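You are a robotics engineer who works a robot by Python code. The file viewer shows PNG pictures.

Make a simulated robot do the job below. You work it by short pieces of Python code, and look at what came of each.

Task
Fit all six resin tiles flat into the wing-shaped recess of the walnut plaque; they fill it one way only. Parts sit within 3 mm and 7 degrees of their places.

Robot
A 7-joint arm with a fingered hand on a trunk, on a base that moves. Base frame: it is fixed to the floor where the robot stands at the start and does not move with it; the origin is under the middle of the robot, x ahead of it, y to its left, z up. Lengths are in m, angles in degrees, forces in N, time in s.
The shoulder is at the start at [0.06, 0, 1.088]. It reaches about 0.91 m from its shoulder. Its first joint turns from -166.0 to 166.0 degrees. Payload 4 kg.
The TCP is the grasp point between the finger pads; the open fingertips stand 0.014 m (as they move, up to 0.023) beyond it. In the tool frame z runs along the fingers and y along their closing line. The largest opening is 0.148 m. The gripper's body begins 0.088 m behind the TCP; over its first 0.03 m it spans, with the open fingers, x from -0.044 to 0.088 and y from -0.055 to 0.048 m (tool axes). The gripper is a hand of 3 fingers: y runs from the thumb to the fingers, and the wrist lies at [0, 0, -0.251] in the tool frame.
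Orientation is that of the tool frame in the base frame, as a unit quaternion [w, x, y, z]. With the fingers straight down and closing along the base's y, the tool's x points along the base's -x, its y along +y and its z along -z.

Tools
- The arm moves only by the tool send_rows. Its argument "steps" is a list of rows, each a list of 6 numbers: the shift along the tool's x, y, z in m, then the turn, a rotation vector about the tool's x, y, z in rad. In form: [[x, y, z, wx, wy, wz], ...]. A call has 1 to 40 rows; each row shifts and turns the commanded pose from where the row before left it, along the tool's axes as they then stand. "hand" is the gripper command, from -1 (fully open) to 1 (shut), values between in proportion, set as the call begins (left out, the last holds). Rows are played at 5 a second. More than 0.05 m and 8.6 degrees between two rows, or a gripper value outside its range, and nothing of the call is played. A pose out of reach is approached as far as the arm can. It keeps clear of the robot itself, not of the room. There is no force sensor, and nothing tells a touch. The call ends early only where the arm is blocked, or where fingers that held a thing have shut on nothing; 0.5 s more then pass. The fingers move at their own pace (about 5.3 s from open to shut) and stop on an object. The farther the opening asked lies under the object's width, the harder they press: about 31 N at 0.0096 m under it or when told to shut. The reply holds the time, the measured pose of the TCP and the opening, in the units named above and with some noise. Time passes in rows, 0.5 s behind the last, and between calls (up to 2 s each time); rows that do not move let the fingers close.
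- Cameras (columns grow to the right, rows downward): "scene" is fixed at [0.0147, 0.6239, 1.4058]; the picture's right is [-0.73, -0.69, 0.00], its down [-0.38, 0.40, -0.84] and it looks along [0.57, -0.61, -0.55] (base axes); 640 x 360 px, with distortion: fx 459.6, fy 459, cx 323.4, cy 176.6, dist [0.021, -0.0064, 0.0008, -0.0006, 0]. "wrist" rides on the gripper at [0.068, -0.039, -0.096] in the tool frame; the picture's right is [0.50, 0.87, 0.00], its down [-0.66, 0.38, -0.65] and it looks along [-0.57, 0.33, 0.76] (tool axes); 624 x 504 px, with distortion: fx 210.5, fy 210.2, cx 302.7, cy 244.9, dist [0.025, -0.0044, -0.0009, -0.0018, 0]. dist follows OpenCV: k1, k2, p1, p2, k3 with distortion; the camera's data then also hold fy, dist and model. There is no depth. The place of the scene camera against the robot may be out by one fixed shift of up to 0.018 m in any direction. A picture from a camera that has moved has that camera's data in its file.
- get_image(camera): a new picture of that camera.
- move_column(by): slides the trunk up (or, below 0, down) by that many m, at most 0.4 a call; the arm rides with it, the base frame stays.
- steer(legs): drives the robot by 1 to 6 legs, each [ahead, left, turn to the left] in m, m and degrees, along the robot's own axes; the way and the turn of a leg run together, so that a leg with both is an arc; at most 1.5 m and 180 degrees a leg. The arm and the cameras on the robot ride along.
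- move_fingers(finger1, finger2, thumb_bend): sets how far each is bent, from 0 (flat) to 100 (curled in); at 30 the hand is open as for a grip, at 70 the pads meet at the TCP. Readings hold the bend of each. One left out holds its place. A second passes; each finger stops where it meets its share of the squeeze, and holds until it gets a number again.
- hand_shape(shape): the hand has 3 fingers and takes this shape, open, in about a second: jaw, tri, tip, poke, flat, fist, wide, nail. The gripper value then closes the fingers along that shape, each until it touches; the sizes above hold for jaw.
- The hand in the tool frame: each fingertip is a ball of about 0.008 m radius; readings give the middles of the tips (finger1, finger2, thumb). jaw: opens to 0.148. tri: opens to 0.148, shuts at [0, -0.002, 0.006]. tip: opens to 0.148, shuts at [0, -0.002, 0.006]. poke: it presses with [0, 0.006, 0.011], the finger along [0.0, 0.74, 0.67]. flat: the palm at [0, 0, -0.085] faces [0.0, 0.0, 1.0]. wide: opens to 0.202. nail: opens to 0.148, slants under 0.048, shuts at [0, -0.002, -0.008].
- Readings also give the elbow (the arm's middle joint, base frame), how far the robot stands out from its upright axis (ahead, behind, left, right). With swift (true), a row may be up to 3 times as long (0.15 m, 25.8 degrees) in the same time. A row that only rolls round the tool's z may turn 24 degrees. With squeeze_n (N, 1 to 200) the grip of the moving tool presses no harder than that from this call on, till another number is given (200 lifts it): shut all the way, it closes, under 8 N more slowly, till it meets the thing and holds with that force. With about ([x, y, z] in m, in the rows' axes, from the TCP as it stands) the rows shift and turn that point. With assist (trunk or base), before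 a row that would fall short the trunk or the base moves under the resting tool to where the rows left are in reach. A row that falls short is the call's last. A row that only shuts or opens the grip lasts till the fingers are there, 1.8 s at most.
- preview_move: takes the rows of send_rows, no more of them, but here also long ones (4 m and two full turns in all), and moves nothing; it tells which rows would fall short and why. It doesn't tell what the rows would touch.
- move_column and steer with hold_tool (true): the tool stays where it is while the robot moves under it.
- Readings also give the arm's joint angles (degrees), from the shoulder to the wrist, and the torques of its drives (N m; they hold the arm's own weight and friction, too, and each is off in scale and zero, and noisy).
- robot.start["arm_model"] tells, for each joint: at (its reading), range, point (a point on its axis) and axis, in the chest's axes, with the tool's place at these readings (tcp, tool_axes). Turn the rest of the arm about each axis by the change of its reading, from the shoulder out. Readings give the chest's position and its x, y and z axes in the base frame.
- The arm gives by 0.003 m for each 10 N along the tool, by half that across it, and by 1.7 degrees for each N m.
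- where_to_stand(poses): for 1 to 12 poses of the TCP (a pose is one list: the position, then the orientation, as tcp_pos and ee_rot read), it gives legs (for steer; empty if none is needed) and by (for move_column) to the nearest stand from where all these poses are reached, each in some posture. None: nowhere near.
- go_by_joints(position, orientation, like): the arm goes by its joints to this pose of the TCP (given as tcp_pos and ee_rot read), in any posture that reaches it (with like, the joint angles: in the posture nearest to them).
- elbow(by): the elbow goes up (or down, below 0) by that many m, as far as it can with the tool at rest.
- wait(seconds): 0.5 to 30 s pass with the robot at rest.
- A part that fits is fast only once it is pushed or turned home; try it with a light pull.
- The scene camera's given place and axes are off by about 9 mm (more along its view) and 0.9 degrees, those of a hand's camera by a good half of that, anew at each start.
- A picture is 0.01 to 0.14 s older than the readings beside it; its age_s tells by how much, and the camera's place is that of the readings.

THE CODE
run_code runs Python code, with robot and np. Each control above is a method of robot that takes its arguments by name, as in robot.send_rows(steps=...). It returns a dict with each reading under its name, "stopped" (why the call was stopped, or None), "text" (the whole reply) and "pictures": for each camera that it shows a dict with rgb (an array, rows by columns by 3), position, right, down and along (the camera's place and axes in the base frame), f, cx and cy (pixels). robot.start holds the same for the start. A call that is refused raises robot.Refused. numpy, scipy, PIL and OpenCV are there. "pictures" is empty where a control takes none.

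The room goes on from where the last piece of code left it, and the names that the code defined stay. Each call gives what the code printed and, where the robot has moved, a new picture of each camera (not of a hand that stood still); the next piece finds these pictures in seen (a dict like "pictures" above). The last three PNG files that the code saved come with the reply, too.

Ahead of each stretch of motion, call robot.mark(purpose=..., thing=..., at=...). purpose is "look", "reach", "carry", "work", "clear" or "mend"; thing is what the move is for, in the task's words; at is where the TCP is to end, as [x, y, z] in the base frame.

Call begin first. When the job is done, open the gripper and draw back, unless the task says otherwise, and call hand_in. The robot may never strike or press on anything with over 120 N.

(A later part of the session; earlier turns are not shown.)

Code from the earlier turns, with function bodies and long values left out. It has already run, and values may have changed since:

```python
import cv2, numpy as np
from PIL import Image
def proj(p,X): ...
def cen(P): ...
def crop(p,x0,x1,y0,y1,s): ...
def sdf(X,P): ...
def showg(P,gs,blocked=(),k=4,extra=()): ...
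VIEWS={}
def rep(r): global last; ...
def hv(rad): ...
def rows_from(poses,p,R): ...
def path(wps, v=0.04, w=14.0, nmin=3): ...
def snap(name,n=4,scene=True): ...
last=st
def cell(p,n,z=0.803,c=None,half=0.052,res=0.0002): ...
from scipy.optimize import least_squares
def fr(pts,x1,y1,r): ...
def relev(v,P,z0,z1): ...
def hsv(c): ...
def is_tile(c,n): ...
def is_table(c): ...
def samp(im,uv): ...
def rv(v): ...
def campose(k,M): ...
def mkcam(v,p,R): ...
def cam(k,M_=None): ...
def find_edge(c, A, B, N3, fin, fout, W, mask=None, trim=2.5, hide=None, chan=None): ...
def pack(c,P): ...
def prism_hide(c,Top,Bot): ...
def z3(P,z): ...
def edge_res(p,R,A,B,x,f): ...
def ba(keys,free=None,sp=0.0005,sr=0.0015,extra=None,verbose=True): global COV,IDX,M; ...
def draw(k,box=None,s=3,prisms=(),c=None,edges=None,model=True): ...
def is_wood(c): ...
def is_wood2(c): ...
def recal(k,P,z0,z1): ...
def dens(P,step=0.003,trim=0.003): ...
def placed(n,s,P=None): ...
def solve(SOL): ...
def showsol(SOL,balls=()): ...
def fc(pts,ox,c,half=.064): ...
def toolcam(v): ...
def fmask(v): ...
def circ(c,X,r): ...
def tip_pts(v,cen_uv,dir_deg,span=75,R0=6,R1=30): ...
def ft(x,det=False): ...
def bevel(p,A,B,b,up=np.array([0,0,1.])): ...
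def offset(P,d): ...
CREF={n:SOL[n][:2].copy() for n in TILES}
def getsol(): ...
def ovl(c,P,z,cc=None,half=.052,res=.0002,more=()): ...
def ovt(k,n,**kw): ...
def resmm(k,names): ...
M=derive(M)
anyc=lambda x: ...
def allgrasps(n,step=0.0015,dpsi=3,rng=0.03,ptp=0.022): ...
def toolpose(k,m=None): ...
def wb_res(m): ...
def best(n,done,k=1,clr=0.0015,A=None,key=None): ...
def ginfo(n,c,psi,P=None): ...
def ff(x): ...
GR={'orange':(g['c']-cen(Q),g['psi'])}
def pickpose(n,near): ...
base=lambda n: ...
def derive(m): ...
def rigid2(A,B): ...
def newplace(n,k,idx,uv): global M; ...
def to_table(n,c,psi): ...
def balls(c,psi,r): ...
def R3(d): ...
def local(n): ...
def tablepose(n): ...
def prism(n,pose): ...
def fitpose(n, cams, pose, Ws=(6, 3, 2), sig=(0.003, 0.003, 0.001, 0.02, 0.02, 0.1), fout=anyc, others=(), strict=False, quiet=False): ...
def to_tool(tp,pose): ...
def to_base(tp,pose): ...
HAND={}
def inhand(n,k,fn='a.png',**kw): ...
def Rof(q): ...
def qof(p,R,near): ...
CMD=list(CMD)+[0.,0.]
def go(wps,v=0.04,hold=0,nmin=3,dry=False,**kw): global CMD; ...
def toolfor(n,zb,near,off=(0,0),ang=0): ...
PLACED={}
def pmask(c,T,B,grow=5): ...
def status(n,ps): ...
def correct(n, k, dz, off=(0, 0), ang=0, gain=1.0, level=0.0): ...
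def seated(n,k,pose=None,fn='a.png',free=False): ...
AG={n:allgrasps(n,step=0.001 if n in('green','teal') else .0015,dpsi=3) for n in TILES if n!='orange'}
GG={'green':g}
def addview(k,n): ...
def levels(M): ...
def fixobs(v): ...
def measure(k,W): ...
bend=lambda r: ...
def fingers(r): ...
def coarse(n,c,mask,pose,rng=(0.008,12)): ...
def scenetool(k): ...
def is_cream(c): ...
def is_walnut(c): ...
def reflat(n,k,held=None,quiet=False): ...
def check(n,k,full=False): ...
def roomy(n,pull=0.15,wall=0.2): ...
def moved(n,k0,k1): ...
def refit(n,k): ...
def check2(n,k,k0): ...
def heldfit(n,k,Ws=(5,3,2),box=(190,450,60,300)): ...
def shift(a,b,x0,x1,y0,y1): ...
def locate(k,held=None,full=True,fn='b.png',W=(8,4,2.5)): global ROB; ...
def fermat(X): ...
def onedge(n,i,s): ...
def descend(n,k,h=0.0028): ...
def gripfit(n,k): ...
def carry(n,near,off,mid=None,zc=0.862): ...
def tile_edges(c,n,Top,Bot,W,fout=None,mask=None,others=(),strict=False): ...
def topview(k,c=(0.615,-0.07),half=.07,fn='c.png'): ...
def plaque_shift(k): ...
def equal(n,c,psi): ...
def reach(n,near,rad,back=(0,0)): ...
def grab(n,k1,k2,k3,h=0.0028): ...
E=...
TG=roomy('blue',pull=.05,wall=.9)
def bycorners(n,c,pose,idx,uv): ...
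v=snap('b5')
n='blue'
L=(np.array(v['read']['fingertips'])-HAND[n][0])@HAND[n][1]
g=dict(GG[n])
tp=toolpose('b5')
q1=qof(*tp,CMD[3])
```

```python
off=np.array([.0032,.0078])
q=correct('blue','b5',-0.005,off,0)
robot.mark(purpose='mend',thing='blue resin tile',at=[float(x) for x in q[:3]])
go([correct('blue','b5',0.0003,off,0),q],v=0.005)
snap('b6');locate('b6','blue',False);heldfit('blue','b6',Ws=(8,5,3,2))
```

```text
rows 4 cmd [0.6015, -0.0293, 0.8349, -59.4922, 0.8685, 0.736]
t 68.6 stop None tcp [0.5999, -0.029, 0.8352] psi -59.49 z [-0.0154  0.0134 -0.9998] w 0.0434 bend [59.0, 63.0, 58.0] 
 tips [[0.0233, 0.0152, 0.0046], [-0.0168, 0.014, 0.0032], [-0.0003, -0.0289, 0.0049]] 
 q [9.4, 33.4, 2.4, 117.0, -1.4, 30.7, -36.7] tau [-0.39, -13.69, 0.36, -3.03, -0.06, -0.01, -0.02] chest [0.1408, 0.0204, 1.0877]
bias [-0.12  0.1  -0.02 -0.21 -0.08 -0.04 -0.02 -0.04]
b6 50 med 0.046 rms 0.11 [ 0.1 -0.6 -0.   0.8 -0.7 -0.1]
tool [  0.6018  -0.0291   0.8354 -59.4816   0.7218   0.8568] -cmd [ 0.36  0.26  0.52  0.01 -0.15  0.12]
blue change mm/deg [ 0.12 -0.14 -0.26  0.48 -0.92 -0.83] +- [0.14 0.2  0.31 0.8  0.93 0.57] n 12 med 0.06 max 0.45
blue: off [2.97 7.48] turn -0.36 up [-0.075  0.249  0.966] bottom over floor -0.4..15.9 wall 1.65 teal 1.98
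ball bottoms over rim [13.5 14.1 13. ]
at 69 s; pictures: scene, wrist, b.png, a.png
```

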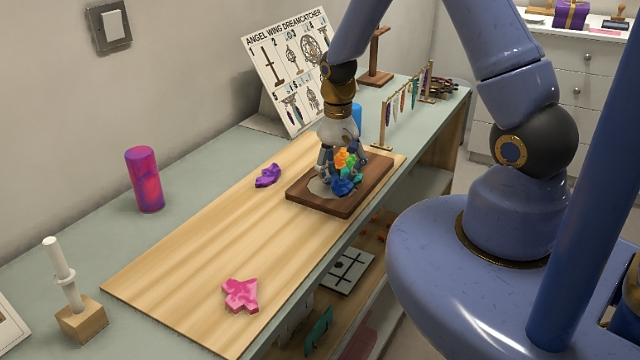

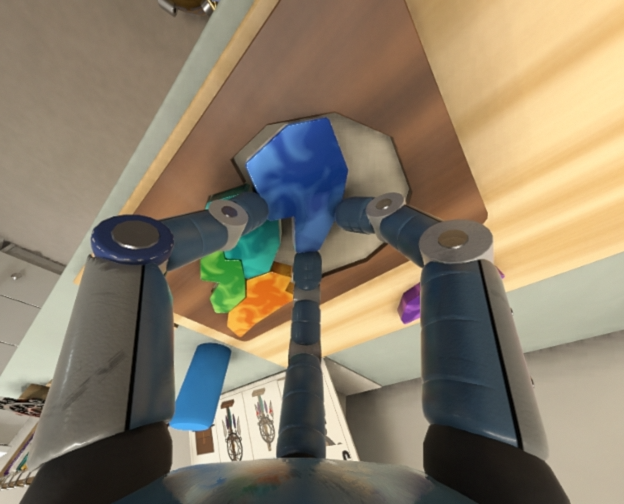

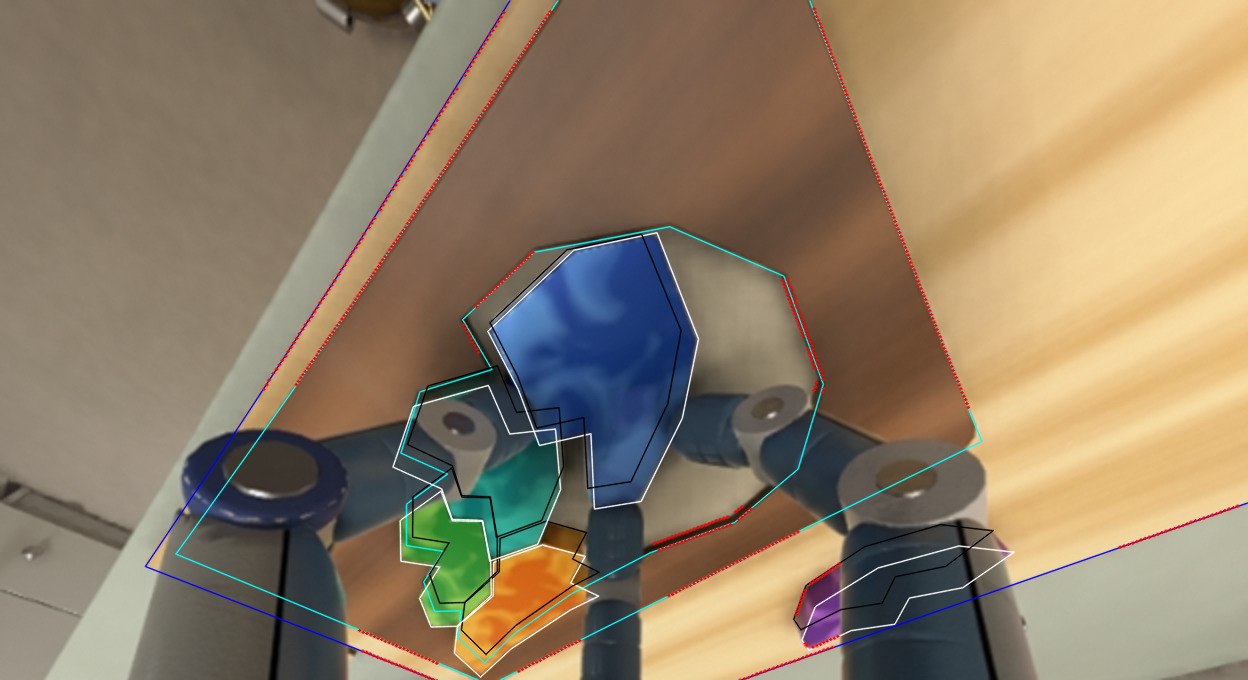

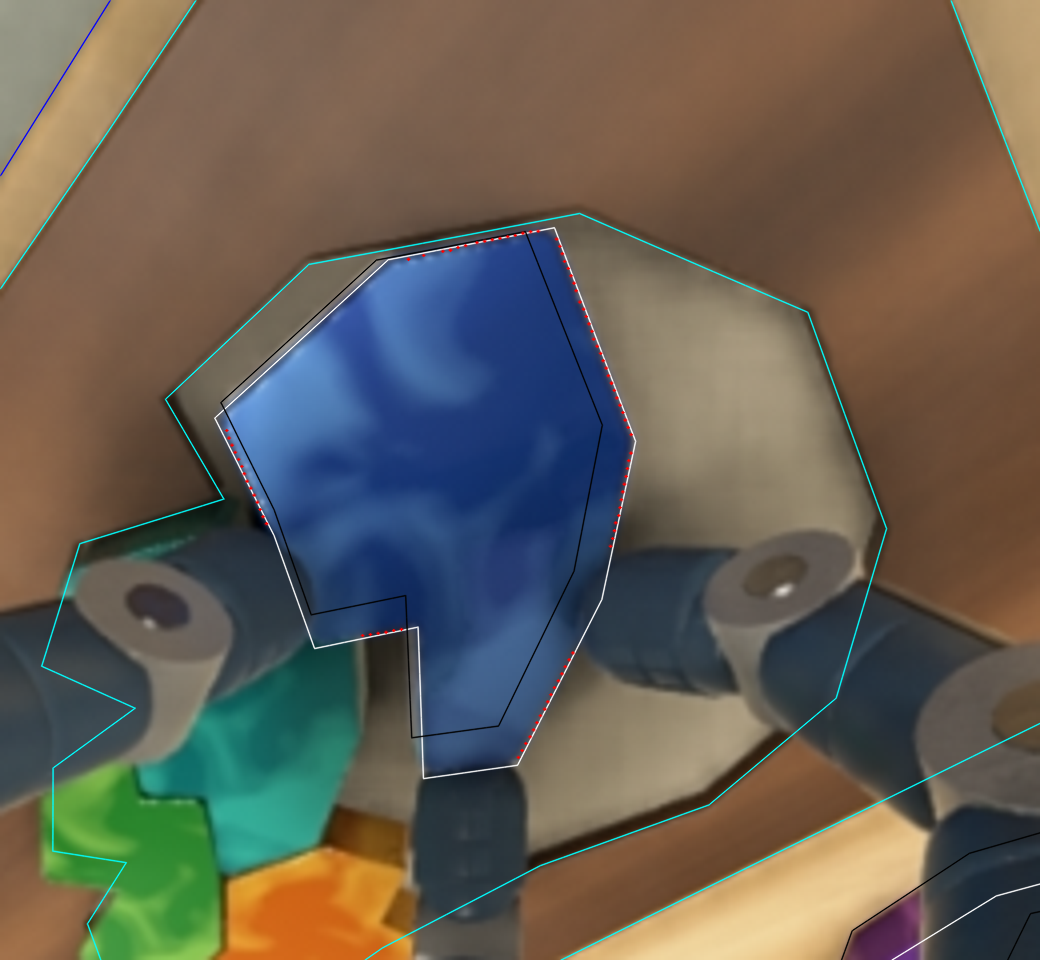

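```python
q=np.array(CMD);q[2]-=0.002
go([q],nmin=1,hold=2,hand=hv(0.038))
snap('b7');PLACED['blue']=(np.r_[CREF['blue']+[.003,.0065],levels(M)[3]],np.eye(3));locate('b7',None,False)
v=VIEWS['b7'];PLACED['blue']=coarse('blue',cam('b7'),v['fm'],PLACED['blue']);seated('blue','b7');topview('b7',(0.6,-0.04))
```

```text
rows 3 cmd [0.6015, -0.0293, 0.8329, -59.4922, 0.8685, 0.736]
t 69.7 stop None tcp [0.6003, -0.0285, 0.8333] psi -59.34 z [-0.0154  0.0134 -0.9998] w 0.058 bend [55.0, 56.0, 54.0] 
 tips [[0.0306, 0.0194, 0.0057], [-0.0286, 0.0179, 0.0052], [0.0004, -0.0374, 0.006]] 
 q [9.4, 33.7, 2.4, 116.9, -1.4, 30.4, -36.7] tau [-0.26, -13.75, 0.3, -3.26, 0.01, 0.05, -0.03] chest [0.1408, 0.0204, 1.0877]
bias [-0.12  0.1  -0.02 -0.21 -0.08 -0.04 -0.02 -0.04]
b7 49 med 0.031 rms 0.05 [-0.2 -0.4 -0.7  0.6  0.4 -0.2]
tool [  0.6019  -0.029    0.8333 -59.4391   0.7278   0.9201] -cmd [ 0.42  0.36  0.43  0.05 -0.14  0.18]
coarse [ 1.9  4.4 -0.9]
blue change mm/deg [-1.05  0.61 -0.02  0.21  0.54  1.43] +- [0.17 0.12 0.23 0.59 0.39 0.19] n 16 med 0.06 max 0.39
blue: off [ 3.87 11.5 ] turn 0.56 up [ 0.009 -0.004  1.   ] bottom over floor -0.4..0.3 wall 0.66 teal 1.64
blue change mm/deg [-0.1   0.02 -0.    0.    0.    0.11] +- [0.08 0.04 0.   0.   0.   0.15] n 16 med 0.1 max 0.4
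blue: off [ 3.77 11.52] turn 0.66 up [ 0. -0.  1.] bottom over floor -0.0..-0.0 wall 0.53 teal 1.71
at 70 s; pictures: scene, wrist, b.png, a.png, c.png
```

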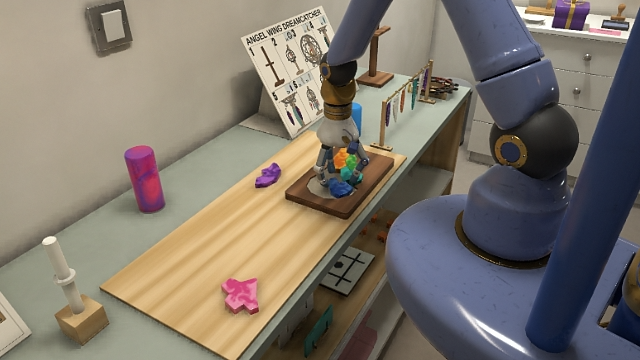

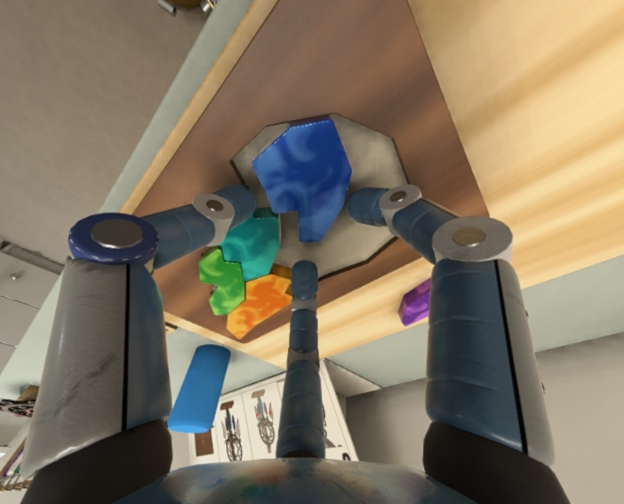

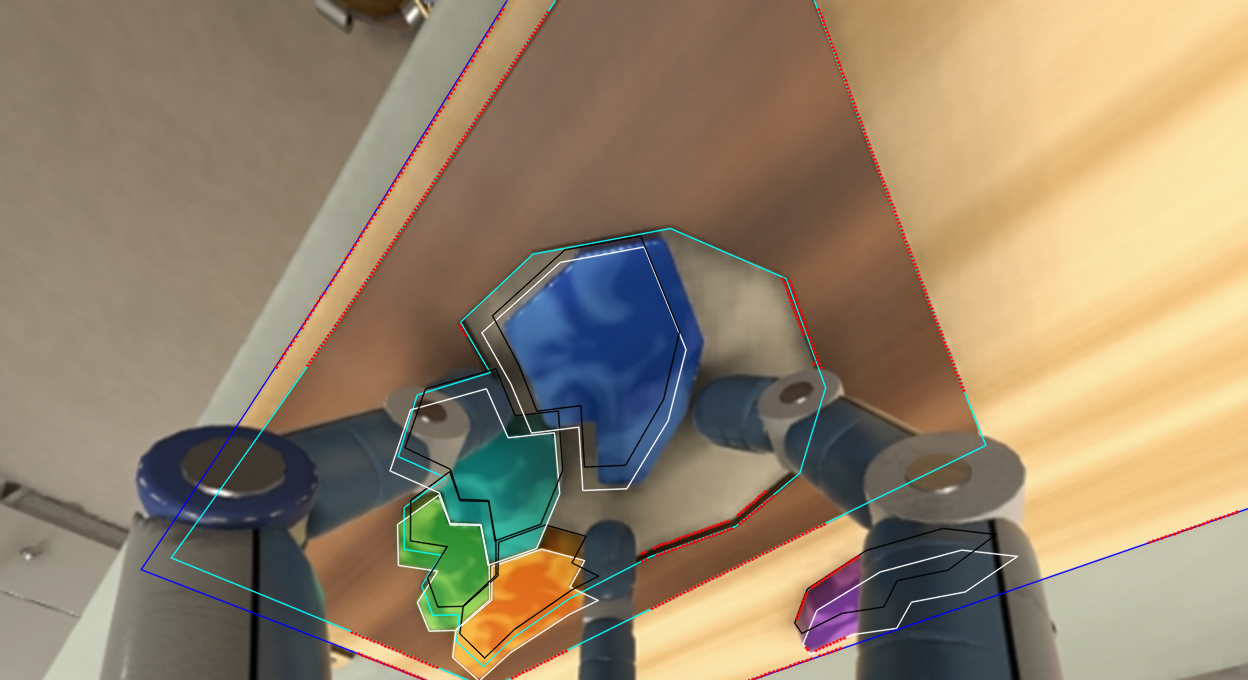

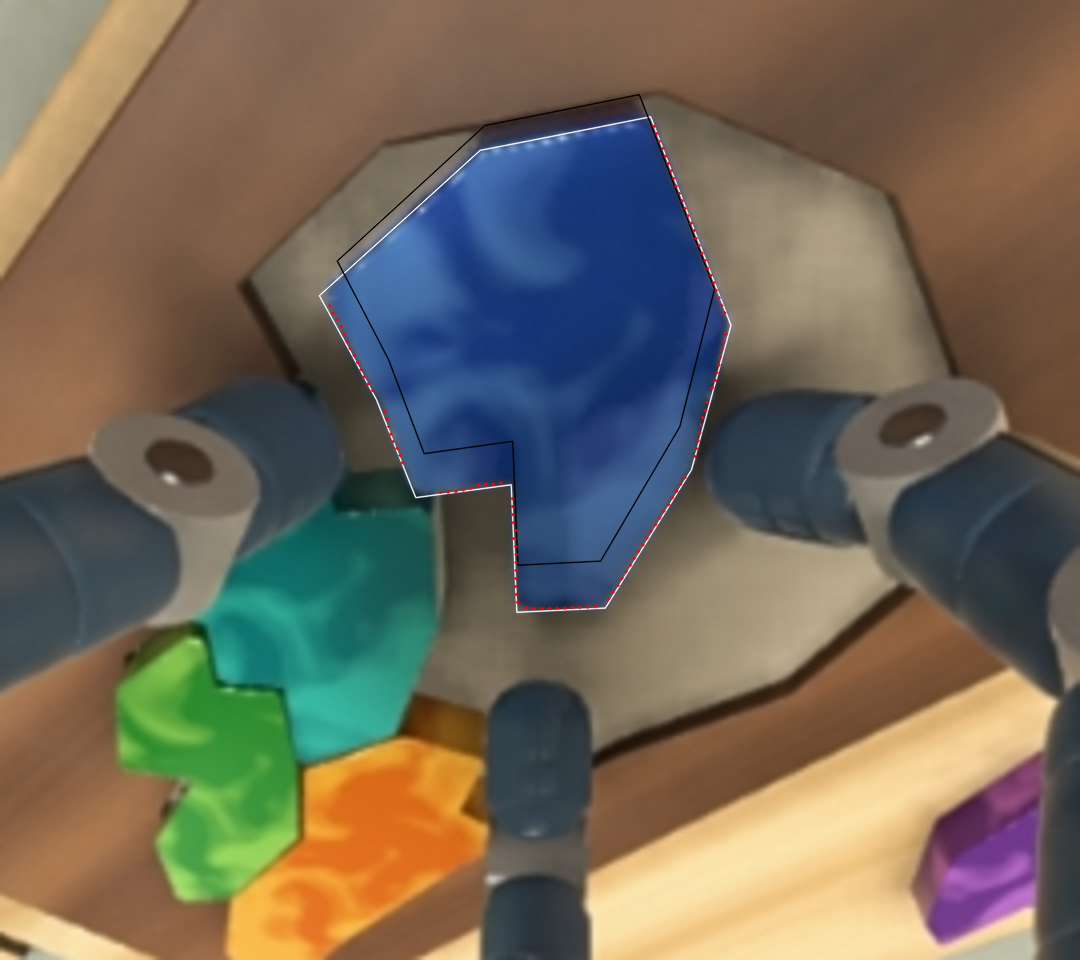

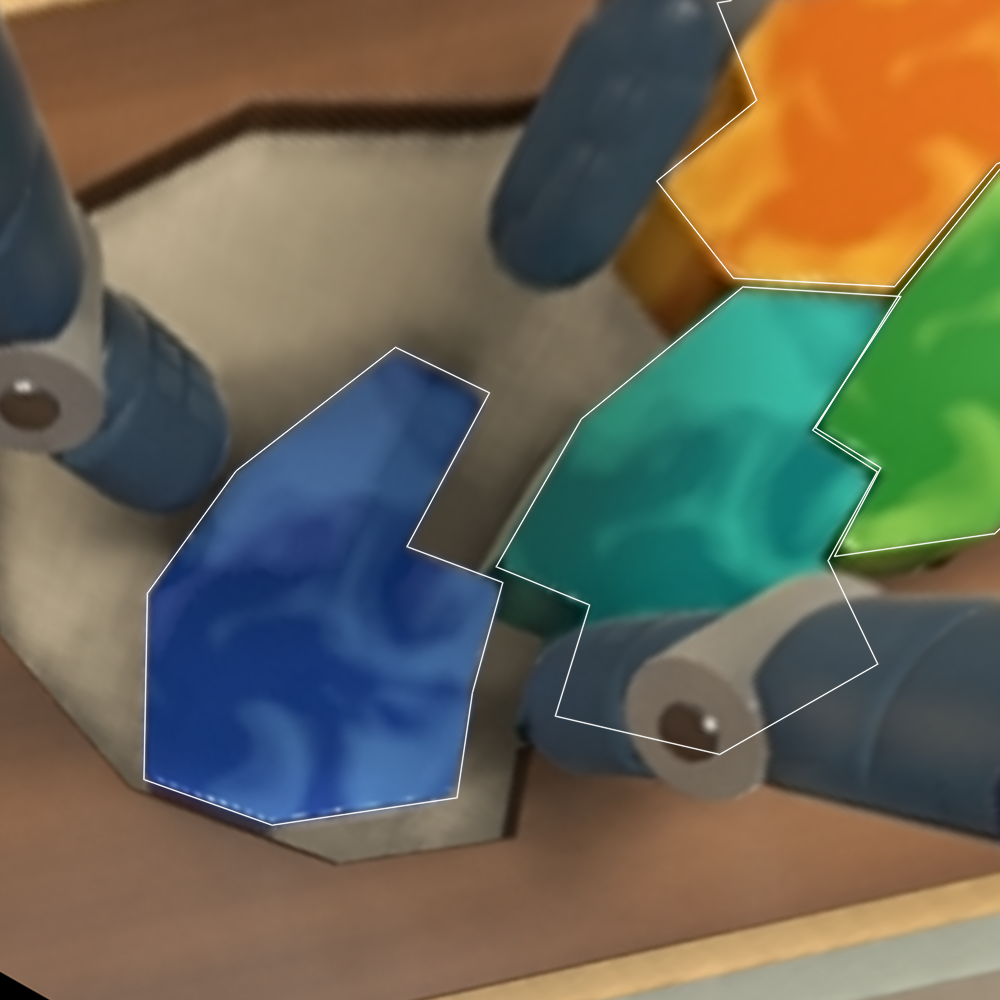

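```python
def pusher(tip,X,psi,tx,ty):
    q=np.r_[0,0,0,psi,tx,ty];q[:3]=np.array(X)-Rof(q)@tip;return q
def tipsat(q): return np.array(q[:3])+np.array(last['fingertips'])@Rof(q).T
Z=levels(M);P=prism('blue',PLACED['blue'])[0][:,:2];d=CREF['blue']-PLACED['blue'][0][:2];dist=np.linalg.norm(d);u=d/dist
s=np.arange(0,.05,.0001);cp=(cen(P)-s[:,None]*u)[np.abs(sdf(cen(P)-s[:,None]*u,P)).argmin()];e=P[3]-P[2];nn=np.array([-e[1],e[0]])/np.linalg.norm(e);B0=cp+.007*nn;print(dist,u,cp,np.linalg.norm(cp-P[2]),B0)
tip=np.array([.0318,.0184,.006]);err=np.r_[.0004,.0004,.0003,0,0,0]
w=[pusher(tip,np.r_[B0-.004*u+[.002,0],Z[3]+.0205],-59.5,-4,0)-err,pusher(tip,np.r_[B0-.004*u,Z[3]+.011],-59.5,-12.5,0)-err,pusher(tip,np.r_[B0+(dist-.003)*u,Z[3]+.011],-59.5,-12.5,0)-err]
Q=go(w,v=0.005,dry=True)
for q in Q: T=tipsat(q);print(((T[:,2]-.008-Z[3])*1e3).round(1),(sdf(T[:1,:2],P)*1e3).round(1))
```

```text
0.012118352685686503 [-0.31106015 -0.95039023] [0.59092237 0.00655883] 0.0048615955481472635 [0.59503052 0.01222655]
7 every row is in reach
fingertips at the last pose, as now bent (base frame): [[0.592, 0.004, 0.817], [0.622, -0.047, 0.829], [0.56, -0.05, 0.828]]
[14.6 14.1 13.9] [8.1]
[14.5 15.4 14.8] [10.4]
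[11.4 16.6 16.1] [11.8]
[ 3.1 14.8 14.7] [9.7]
[ 3.1 14.8 14.7] [4.8]
[ 3.1 14.8 14.7] [0.1]
[ 3.1 14.8 14.7] [-1.8]
at 70 s; pictures: scene, wrist
```

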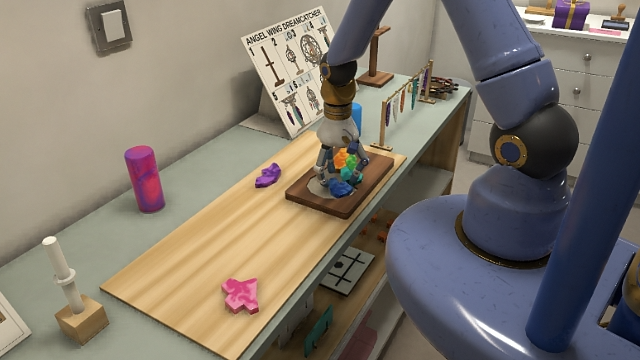

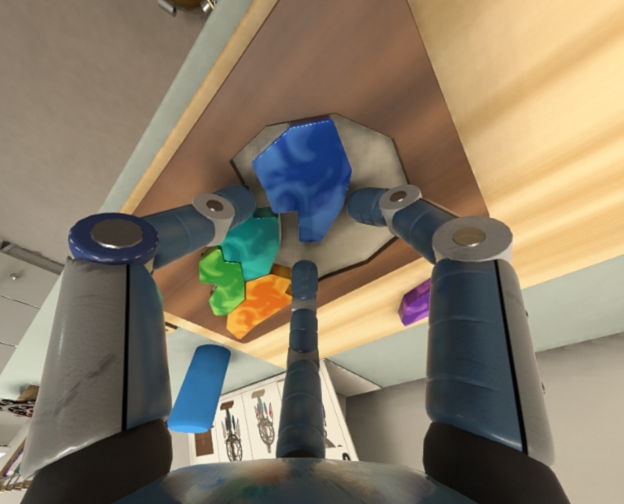

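```python
w=[pusher(tip,np.r_[B0-.004*u+[.002,0],Z[3]+.0205],-59.5,-4,0)-err,pusher(tip,np.r_[B0-.004*u,Z[3]+.011],-59.5,-13.5,0)-err,pusher(tip,np.r_[B0+(dist-.003)*u,Z[3]+.011],-59.5,-13.5,0)-err]
robot.mark(purpose='work',thing='blue resin tile',at=[float(x) for x in w[-1][:3]])
go(w,v=0.005,nmin=11)
snap('b8');PLACED['blue']=(np.r_[CREF['blue']-.003*u,Z[3]],np.eye(3));locate('b8',None,False)
v=VIEWS['b8'];PLACED['blue']=coarse('blue',cam('b8'),v['fm'],PLACED['blue']);seated('blue','b8');topview('b8',(0.6,-0.04))
```

```text
rows 11 cmd [0.5921, -0.0312, 0.8306, -59.5, -13.5, 0.0]
t 72.2 stop None tcp [0.5906, -0.0308, 0.8311] psi -58.68 z [ 0.0007 -0.2313 -0.9729] w 0.0608 bend [54.0, 54.0, 54.0] 
 tips [[0.0329, 0.0187, 0.006], [-0.0336, 0.0183, 0.0061], [-0.0003, -0.0371, 0.006]] 
 q [-12.0, 33.9, -12.9, 120.5, -13.8, 27.2, -17.0] tau [-0.22, -13.22, -1.0, -3.16, -0.12, 0.15, -0.02] chest [0.1407, 0.0203, 1.0877]
bias [-0.12  0.1  -0.02 -0.21 -0.08 -0.04 -0.02 -0.04]
b8 47 med 0.073 rms 0.12 [ 0.4 -0.2 -0.7 -1.3 -1.2  0.5]
tool [  0.5927  -0.0305   0.8316 -59.4368 -13.4024  -0.0783] -cmd [ 0.58  0.63  1.    0.06  0.1  -0.08]
coarse [ 2.2 -1.6  3.2]
blue change mm/deg [ 2.02 -1.05 -1.19  2.74  5.52 -3.09] +- [0.81 0.48 1.04 1.46 0.86 0.4 ] n 10 med 0.1 max 0.77
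blue: off [5.22 0.3 ] turn 0.25 up [ 0.097 -0.045  0.994] bottom over floor -5.4..2.1 wall 2.20 teal -3.59
blue change mm/deg [ 0.14  0.12 -0.    0.    0.    2.05] +- [0.18 0.08 0.   0.   0.   0.25] n 9 med 0.23 max 0.46
blue: off [5.36 0.42] turn 2.30 up [ 0. -0.  1.] bottom over floor -0.0..-0.0 wall 1.60 teal -4.54
at 72 s; pictures: scene, wrist, b.png, a.png, c.png
```

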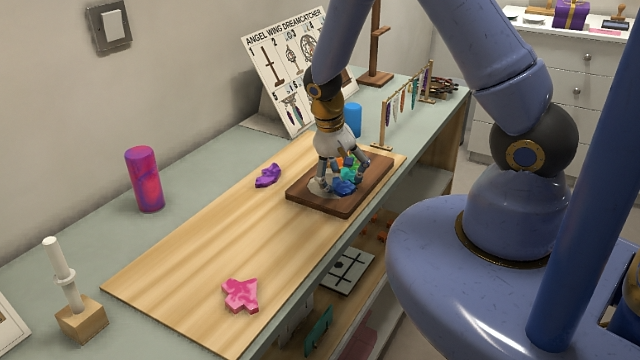

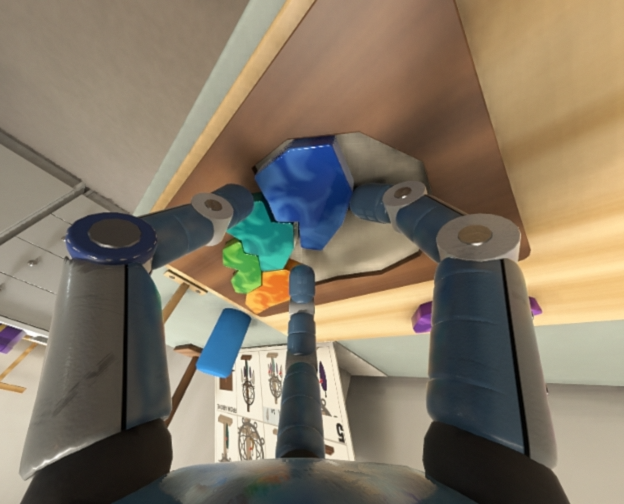

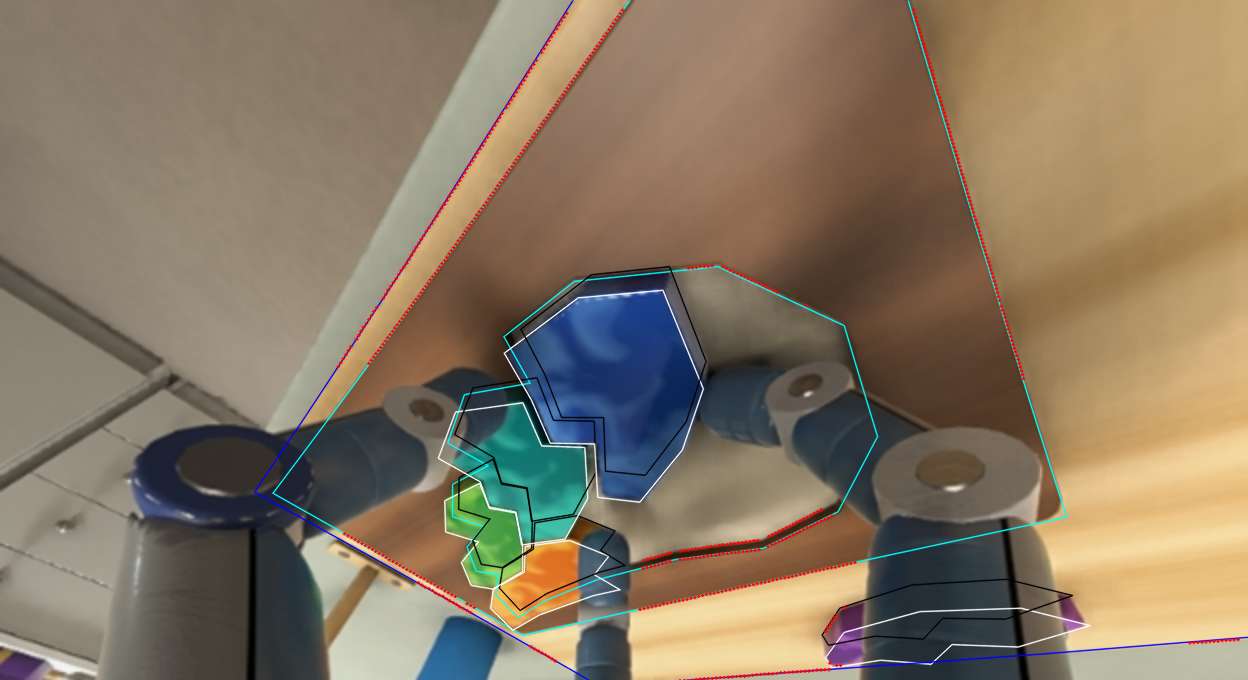

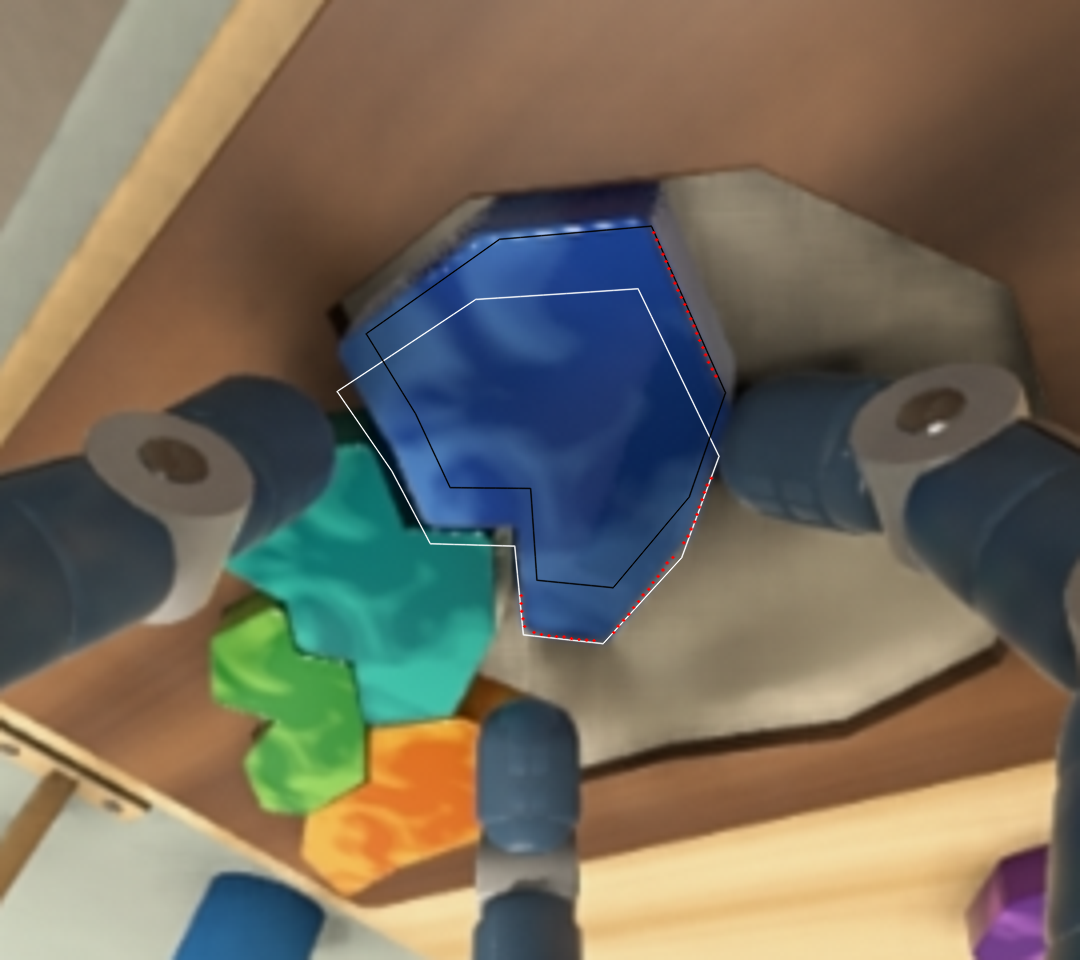

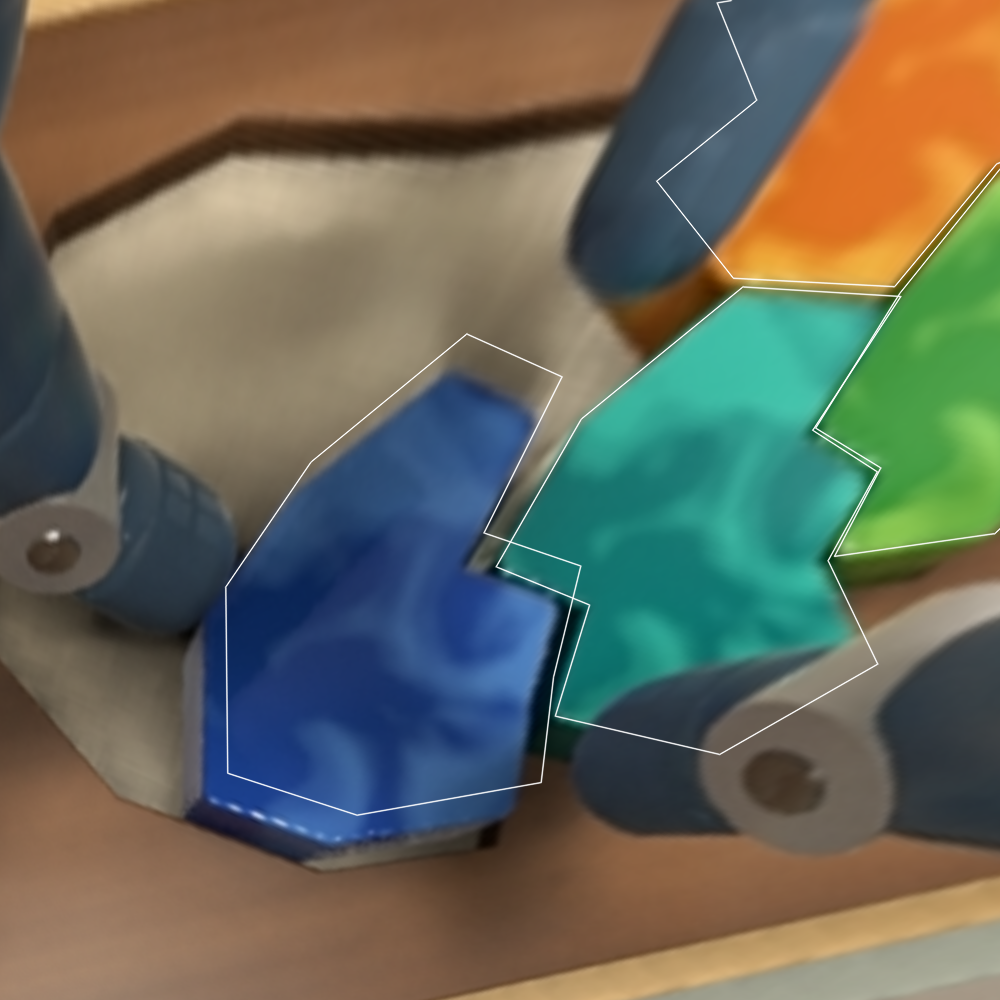

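```python
PLACED['blue']=(np.r_[CREF['blue']-.0035*u,Z[3]],np.eye(3));reflat('blue','b8');reflat('blue','b8')
d=CREF['blue']-PLACED['blue'][0][:2];print(d)
if np.linalg.norm(d)<.005:
    q=np.array(CMD);q[:2]+=d+[-.0005,-.0002]
    go([q],nmin=3)
    snap('b9');PLACED['blue']=(np.r_[CREF['blue'],Z[3]],np.eye(3));locate('b9',None,False,None);reflat('blue','b9');reflat('blue','b9')
    for m in('teal','green','orange'): reflat(m,'b9')
    topview('b9',(0.6,-0.05));plaque_shift('b9')
```

```text
blue change mm/deg [-0.02  0.08 -0.    0.    0.    0.97] +- [0.11 0.06 0.   0.   0.   0.17] n 12 med 0.06 max 0.23
blue: off [1.07 3.4 ] turn 0.97 up [ 0. -0.  1.] bottom over floor -0.0..-0.0 wall 0.72 teal 1.03
blue change mm/deg [-0.03  0.01 -0.    0.    0.    0.08] +- [0.11 0.06 0.   0.   0.   0.17] n 12 med 0.05 max 0.21
blue: off [1.03 3.42] turn 1.05 up [ 0. -0.  1.] bottom over floor -0.0..-0.0 wall 0.67 teal 1.04
[-0.00103482 -0.00341592]
rows 3 cmd [0.5905, -0.0348, 0.8306, -59.5, -13.5, 0.0]
t 73.2 stop None tcp [0.5902, -0.0341, 0.8304] psi -58.68 z [ 0.0007 -0.2313 -0.9729] w 0.0608 bend [54.0, 54.0, 54.0] 
 tips [[0.0329, 0.0187, 0.006], [-0.0336, 0.0183, 0.0061], [-0.0003, -0.0371, 0.006]] 
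 q [-11.5, 33.9, -12.9, 120.7, -13.9, 26.9, -17.3] tau [-0.61, -13.36, -1.26, -2.71, -0.16, 0.13, -0.02] chest [0.1408, 0.0204, 1.0877]
bias [-0.12  0.1  -0.02 -0.21 -0.08 -0.04 -0.02 -0.04]
b9 47 med 0.094 rms 0.12 [ 0.5 -0.1  0.  -0.5 -0.9  0.5]
tool [  0.5917  -0.0343   0.8309 -59.4664 -13.4433  -0.1102] -cmd [ 1.13  0.43  0.3   0.03  0.06 -0.11]
blue change mm/deg [-0.19 -0.04 -0.    0.    0.    1.01] +- [0.12 0.07 0.   0.   0.   0.24] n 10 med 0.08 max 0.25
blue: off [-0.19 -0.04] turn 1.01 up [ 0. -0.  1.] bottom over floor -0.0..-0.0 wall 0.72 teal -0.15
blue change mm/deg [-0.07  0.03 -0.    0.    0.    0.22] +- [0.11 0.07 0.   0.   0.   0.24] n 10 med 0.05 max 0.27
blue: off [-0.26 -0.01] turn 1.23 up [ 0. -0.  1.] bottom over floor -0.0..-0.0 wall 0.60 teal -0.15
teal change mm/deg [-0.28 -0.16 -0.    0.   -0.   -0.04] +- [0.25 0.26 0.   0.   0.   0.54] n 3 med 0.02 max 0.04
teal: off [-0.2   0.05] turn -1.12 up [ 0. -0.  1.] bottom over floor -0.0..-0.0 wall 0.83 orange 1.43 green -0.63 blue 0.08
green change mm/deg [-0.07 -0.06 -0.   -0.   -0.   -0.4 ] +- [0.17 0.17 0.   0.   0.   0.3 ] n 8 med 0.03 max 0.08
green: off [-0.03  0.65] turn -0.14 up [0. 0. 1.] bottom over floor -0.0..-0.0 wall 1.24 orange 0.66 teal -0.59
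orange change mm/deg [-0.29  0.09  0.   -0.   -0.    0.11] +- [0.23 0.25 0.   0.   0.   0.41] n 10 med 0.12 max 0.18
orange: off [-0.28  0.67] turn -0.52 up [-0. -0.  1.] bottom over floor 0.0..0.0 wall 0.95 green 0.47 teal 1.07
plaque px [0.02 0.02 1.04] [ 0.01 -0.03  1.02] [-0.  0.  1.]
at 73 s; pictures: scene, wrist, c.png
```

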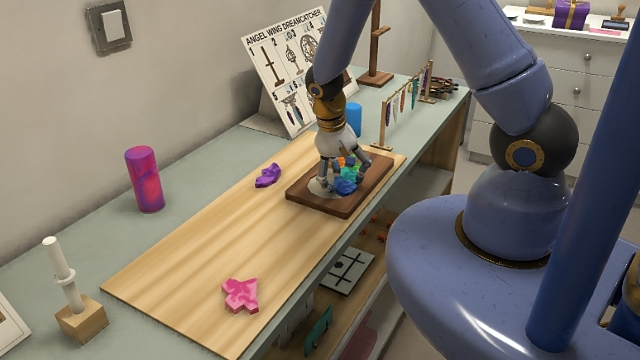

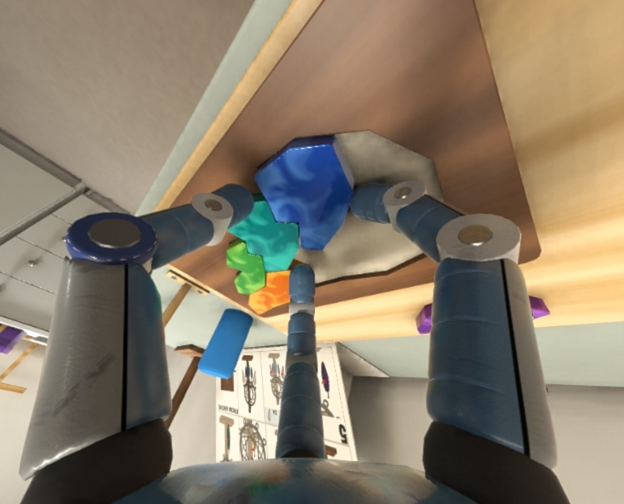

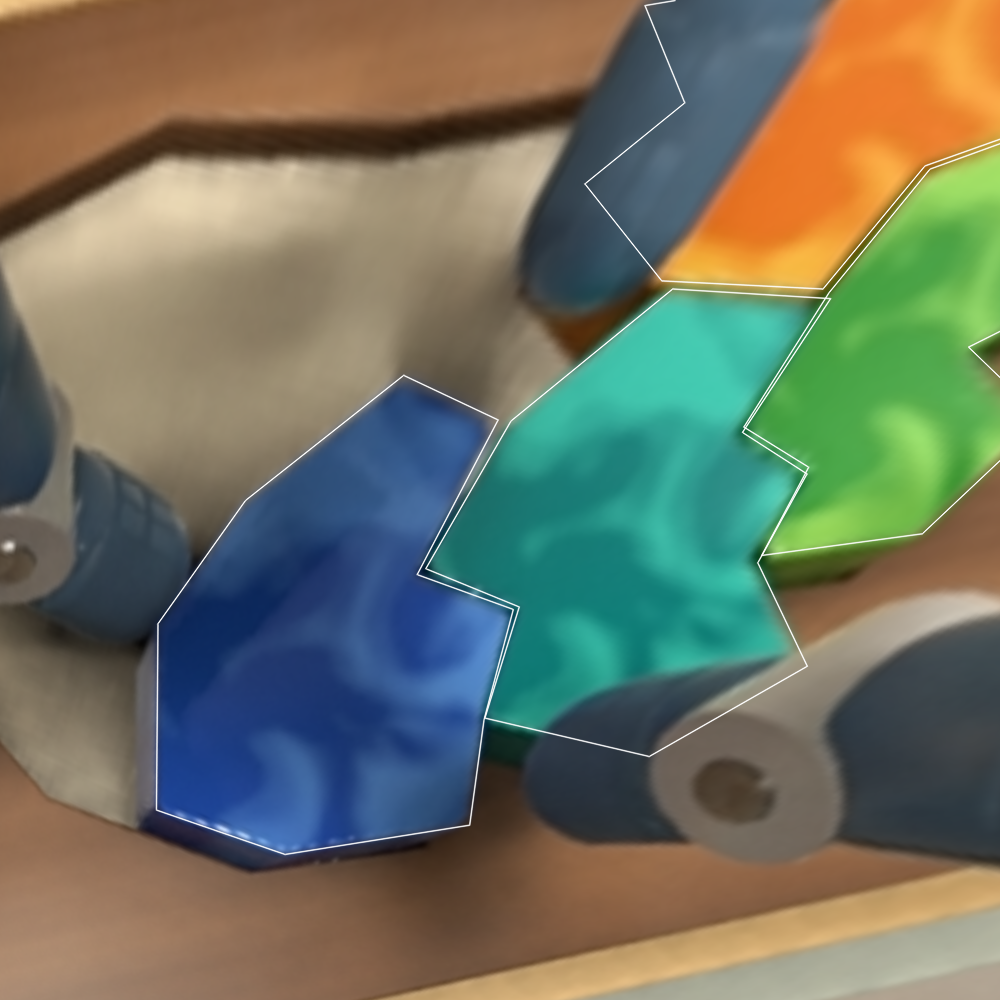

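```python
Q=M['Q_purple'];notch=offset(Q,0.008)[7];gs=[]
for s1,s2 in[(.012,-.008),(.008,-.005),(.016,-.005),(.02,-.004)]:
    X=np.array([notch,onedge('purple',1,s2),onedge('purple',3,s1)]);c,psi=fermat(X);gs.append(ginfo('purple',c,psi))
    print(sdf(gs[-1]['X'],prism('blue',PLACED['blue'])[0][:,:2]).round(4))
oth=[prism(m,p)[0][:,:2] for m,p in PLACED.items()]
rows=[showg(Q,gs,oth,extra=[M['rim']])]
AG['purple']=allgrasps('purple',step=.0015,dpsi=2,rng=.03,ptp=.012);AG['pink']=allgrasps('pink',step=.001,dpsi=2,rng=.018,ptp=.012)
rows.append(showg(Q,best('purple',['blue'],4,clr=.003,key=lambda d:d['cost']-1200*max(0,.006-d['com'])),oth,extra=[M['rim']]))
rows.append(showg(M['Q_pink'],best('pink',[],4),oth+[Q],extra=[M['rim']]))
Image.fromarray(np.vstack(rows)).save('a.png')
```

```text
[0.0184 0.0351 0.0626]
[0.0184 0.0371 0.0619]
[0.0184 0.0371 0.0633]
[0.0184 0.0378 0.0643]
0 [0.6139 0.0188] -230.24608919046614 [27.2 41.6 28.5] [-42. -29.  24.] 4.2 0.0
0 [0.613  0.0224] -229.62376265491125 [30.9 38.  25.3] [-43. -30.  24.] 3.2 0.0
0 [0.6158 0.018 ] -233.92785066339638 [26.2 42.2 29.3] [ 38. -25.  28.] 8.2 0.0
0 [0.617  0.0163] -236.4918383273716 [24.4 43.7 31.1] [-36. -23.  30.] 2.8 0.0
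59.4 [0.6318 0.0147] 90 [26.4 32.2 30.6] [ -2. -26.  28.] -9.5 7.6
41.7 [0.6078 0.0192] 12 [37.4 30.5 31.9] [-31.  22.  32.] 5.9 3.5
54.1 [0.5928 0.0147] 38 [40.4 29.1 34.4] [-28.  26.   6.] -4.2 3.5
60.0 [0.6003 0.0207] 26 [36.9 26.4 35.1] [-45.  38.  18.] 1.7 5.9
22.5 [ 0.6289 -0.035 ] 88 [32.9 43.5 43.4] [-18.  16.   2.] 10.9 20.0
31.8 [ 0.6289 -0.027 ] 94 [39.9 36.6 43.5] [-24.  10.  -4.] 5.1 20.0
34.9 [ 0.6399 -0.039 ] 66 [37.3 38.2 37.8] [  4. -38.  34.] 10.7 20.0
39.0 [ 0.6369 -0.033 ] 98 [43.8 46.1 35.7] [-28.   6.  -8.] 13.1 20.0
at 73 s; pictures: a.png
```

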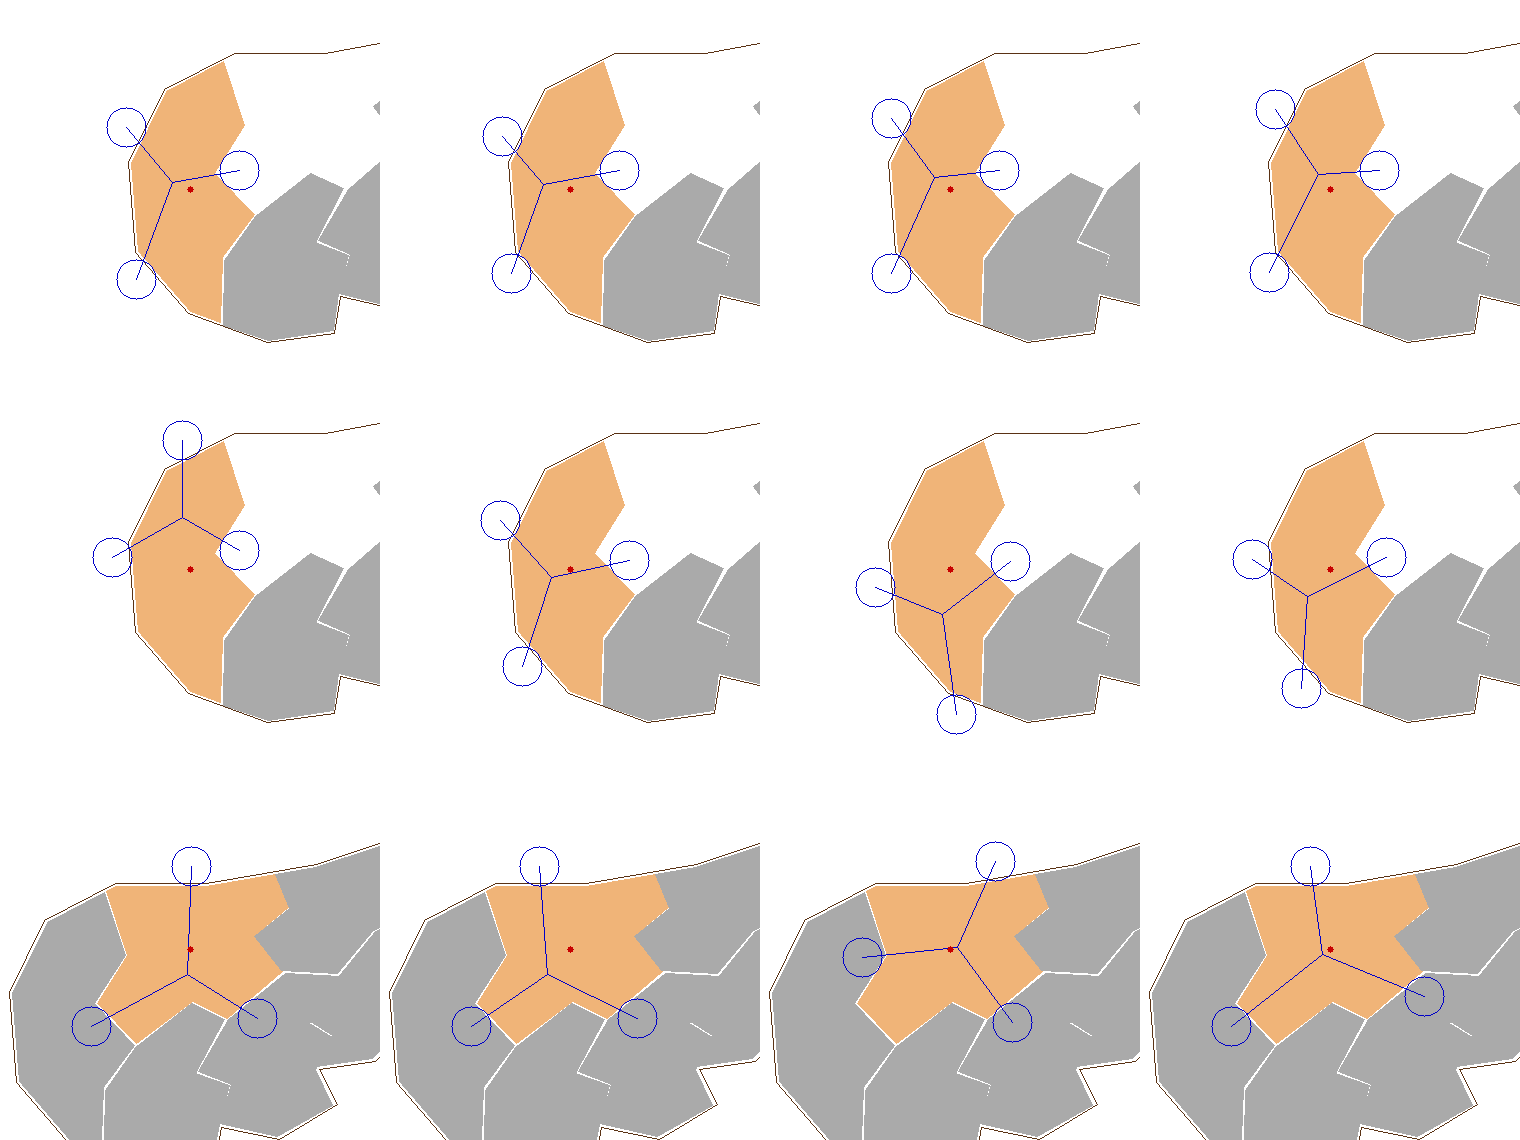

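```python
X=np.array([onedge('purple',3,.014),notch,onedge('purple',1,-.008)]);c,psi=fermat(X);g=ginfo('purple',c,psi);print(psi,g['r'],g['ang'])
GR['purple']=(g['c']-cen(M['Q_purple']),g['psi']);GG['purple']=g
reach('purple',0,0.034,(.0015,.003))
addview('p1','purple')
```

```text
-111.31109323480402 [0.02948279 0.02604596 0.0425955 ] [ 25.29596267  34.93660773 -27.90882412]
every row is in reach
fingertips at the last pose, as now bent (base frame): [[0.716, 0.059, 0.822], [0.782, 0.063, 0.822], [0.752, 0.004, 0.822]]
rows 13 cmd [0.7504, 0.0411, 0.828, 3.0526, 0.0, 0.0]
t 76.3 stop None tcp [0.7493, 0.0428, 0.8272] psi 2.64 z [ 0.  0. -1.] w 0.0504 bend [56.0, 56.0, 56.0] 
 tips [[0.0292, 0.0179, 0.0052], [-0.0293, 0.0168, 0.0057], [-0.0002, -0.0338, 0.0061]] 
 q [7.2, 52.2, 14.7, 81.3, -15.5, 48.4, -80.3] tau [-0.18, -18.47, 1.85, -4.7, 0.06, 0.09, -0.04] chest [0.1408, 0.0204, 1.0877]
he [  1.28  -0.99   6.82 -11.07  -4.02  -2.13] +- [0.19 0.48 0.55 0.67 0.68 0.74]
sc [-18.51   6.99   9.41   6.58   9.43   9.66] +- [1.1  1.08 1.   1.35 1.1  1.01]
z [790.26  12.94 809.68   4.12  -0.17] +- [0.77 0.17 0.75 0.07 0.25]
bev [0.44 0.72] +- [0.21 0.27]
gap [0.41 0.1  0.66] +- [0.05 0.1  0.05]
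bias [-0.12  0.1  -0.03 -0.2  -0.08 -0.04 -0.02 -0.05]
p1 28 med 0.029 rms 0.07 [ 0.1 -0.6  0.  -0.4 -0.5  0. ]
tool [ 0.7502  0.0415  0.8277  2.7657  0.0745 -0.1459] -cmd [-0.21  0.43 -0.33 -0.29  0.07 -0.15]
p1 purple 1b:-0.2(13) 2b:-0.3(53) 3b:-0.2(29) 4t:-0.1(9) 5t:-0.5(33) 6t:-0.4(25) 7t:-0.5(25) 8t:-0.5(25) 9t:-0.3(6)
pick (array([0.75040089, 0.04116092]), np.float64(3.048576502332253))
at 76 s; pictures: scene, wrist, b.png
```

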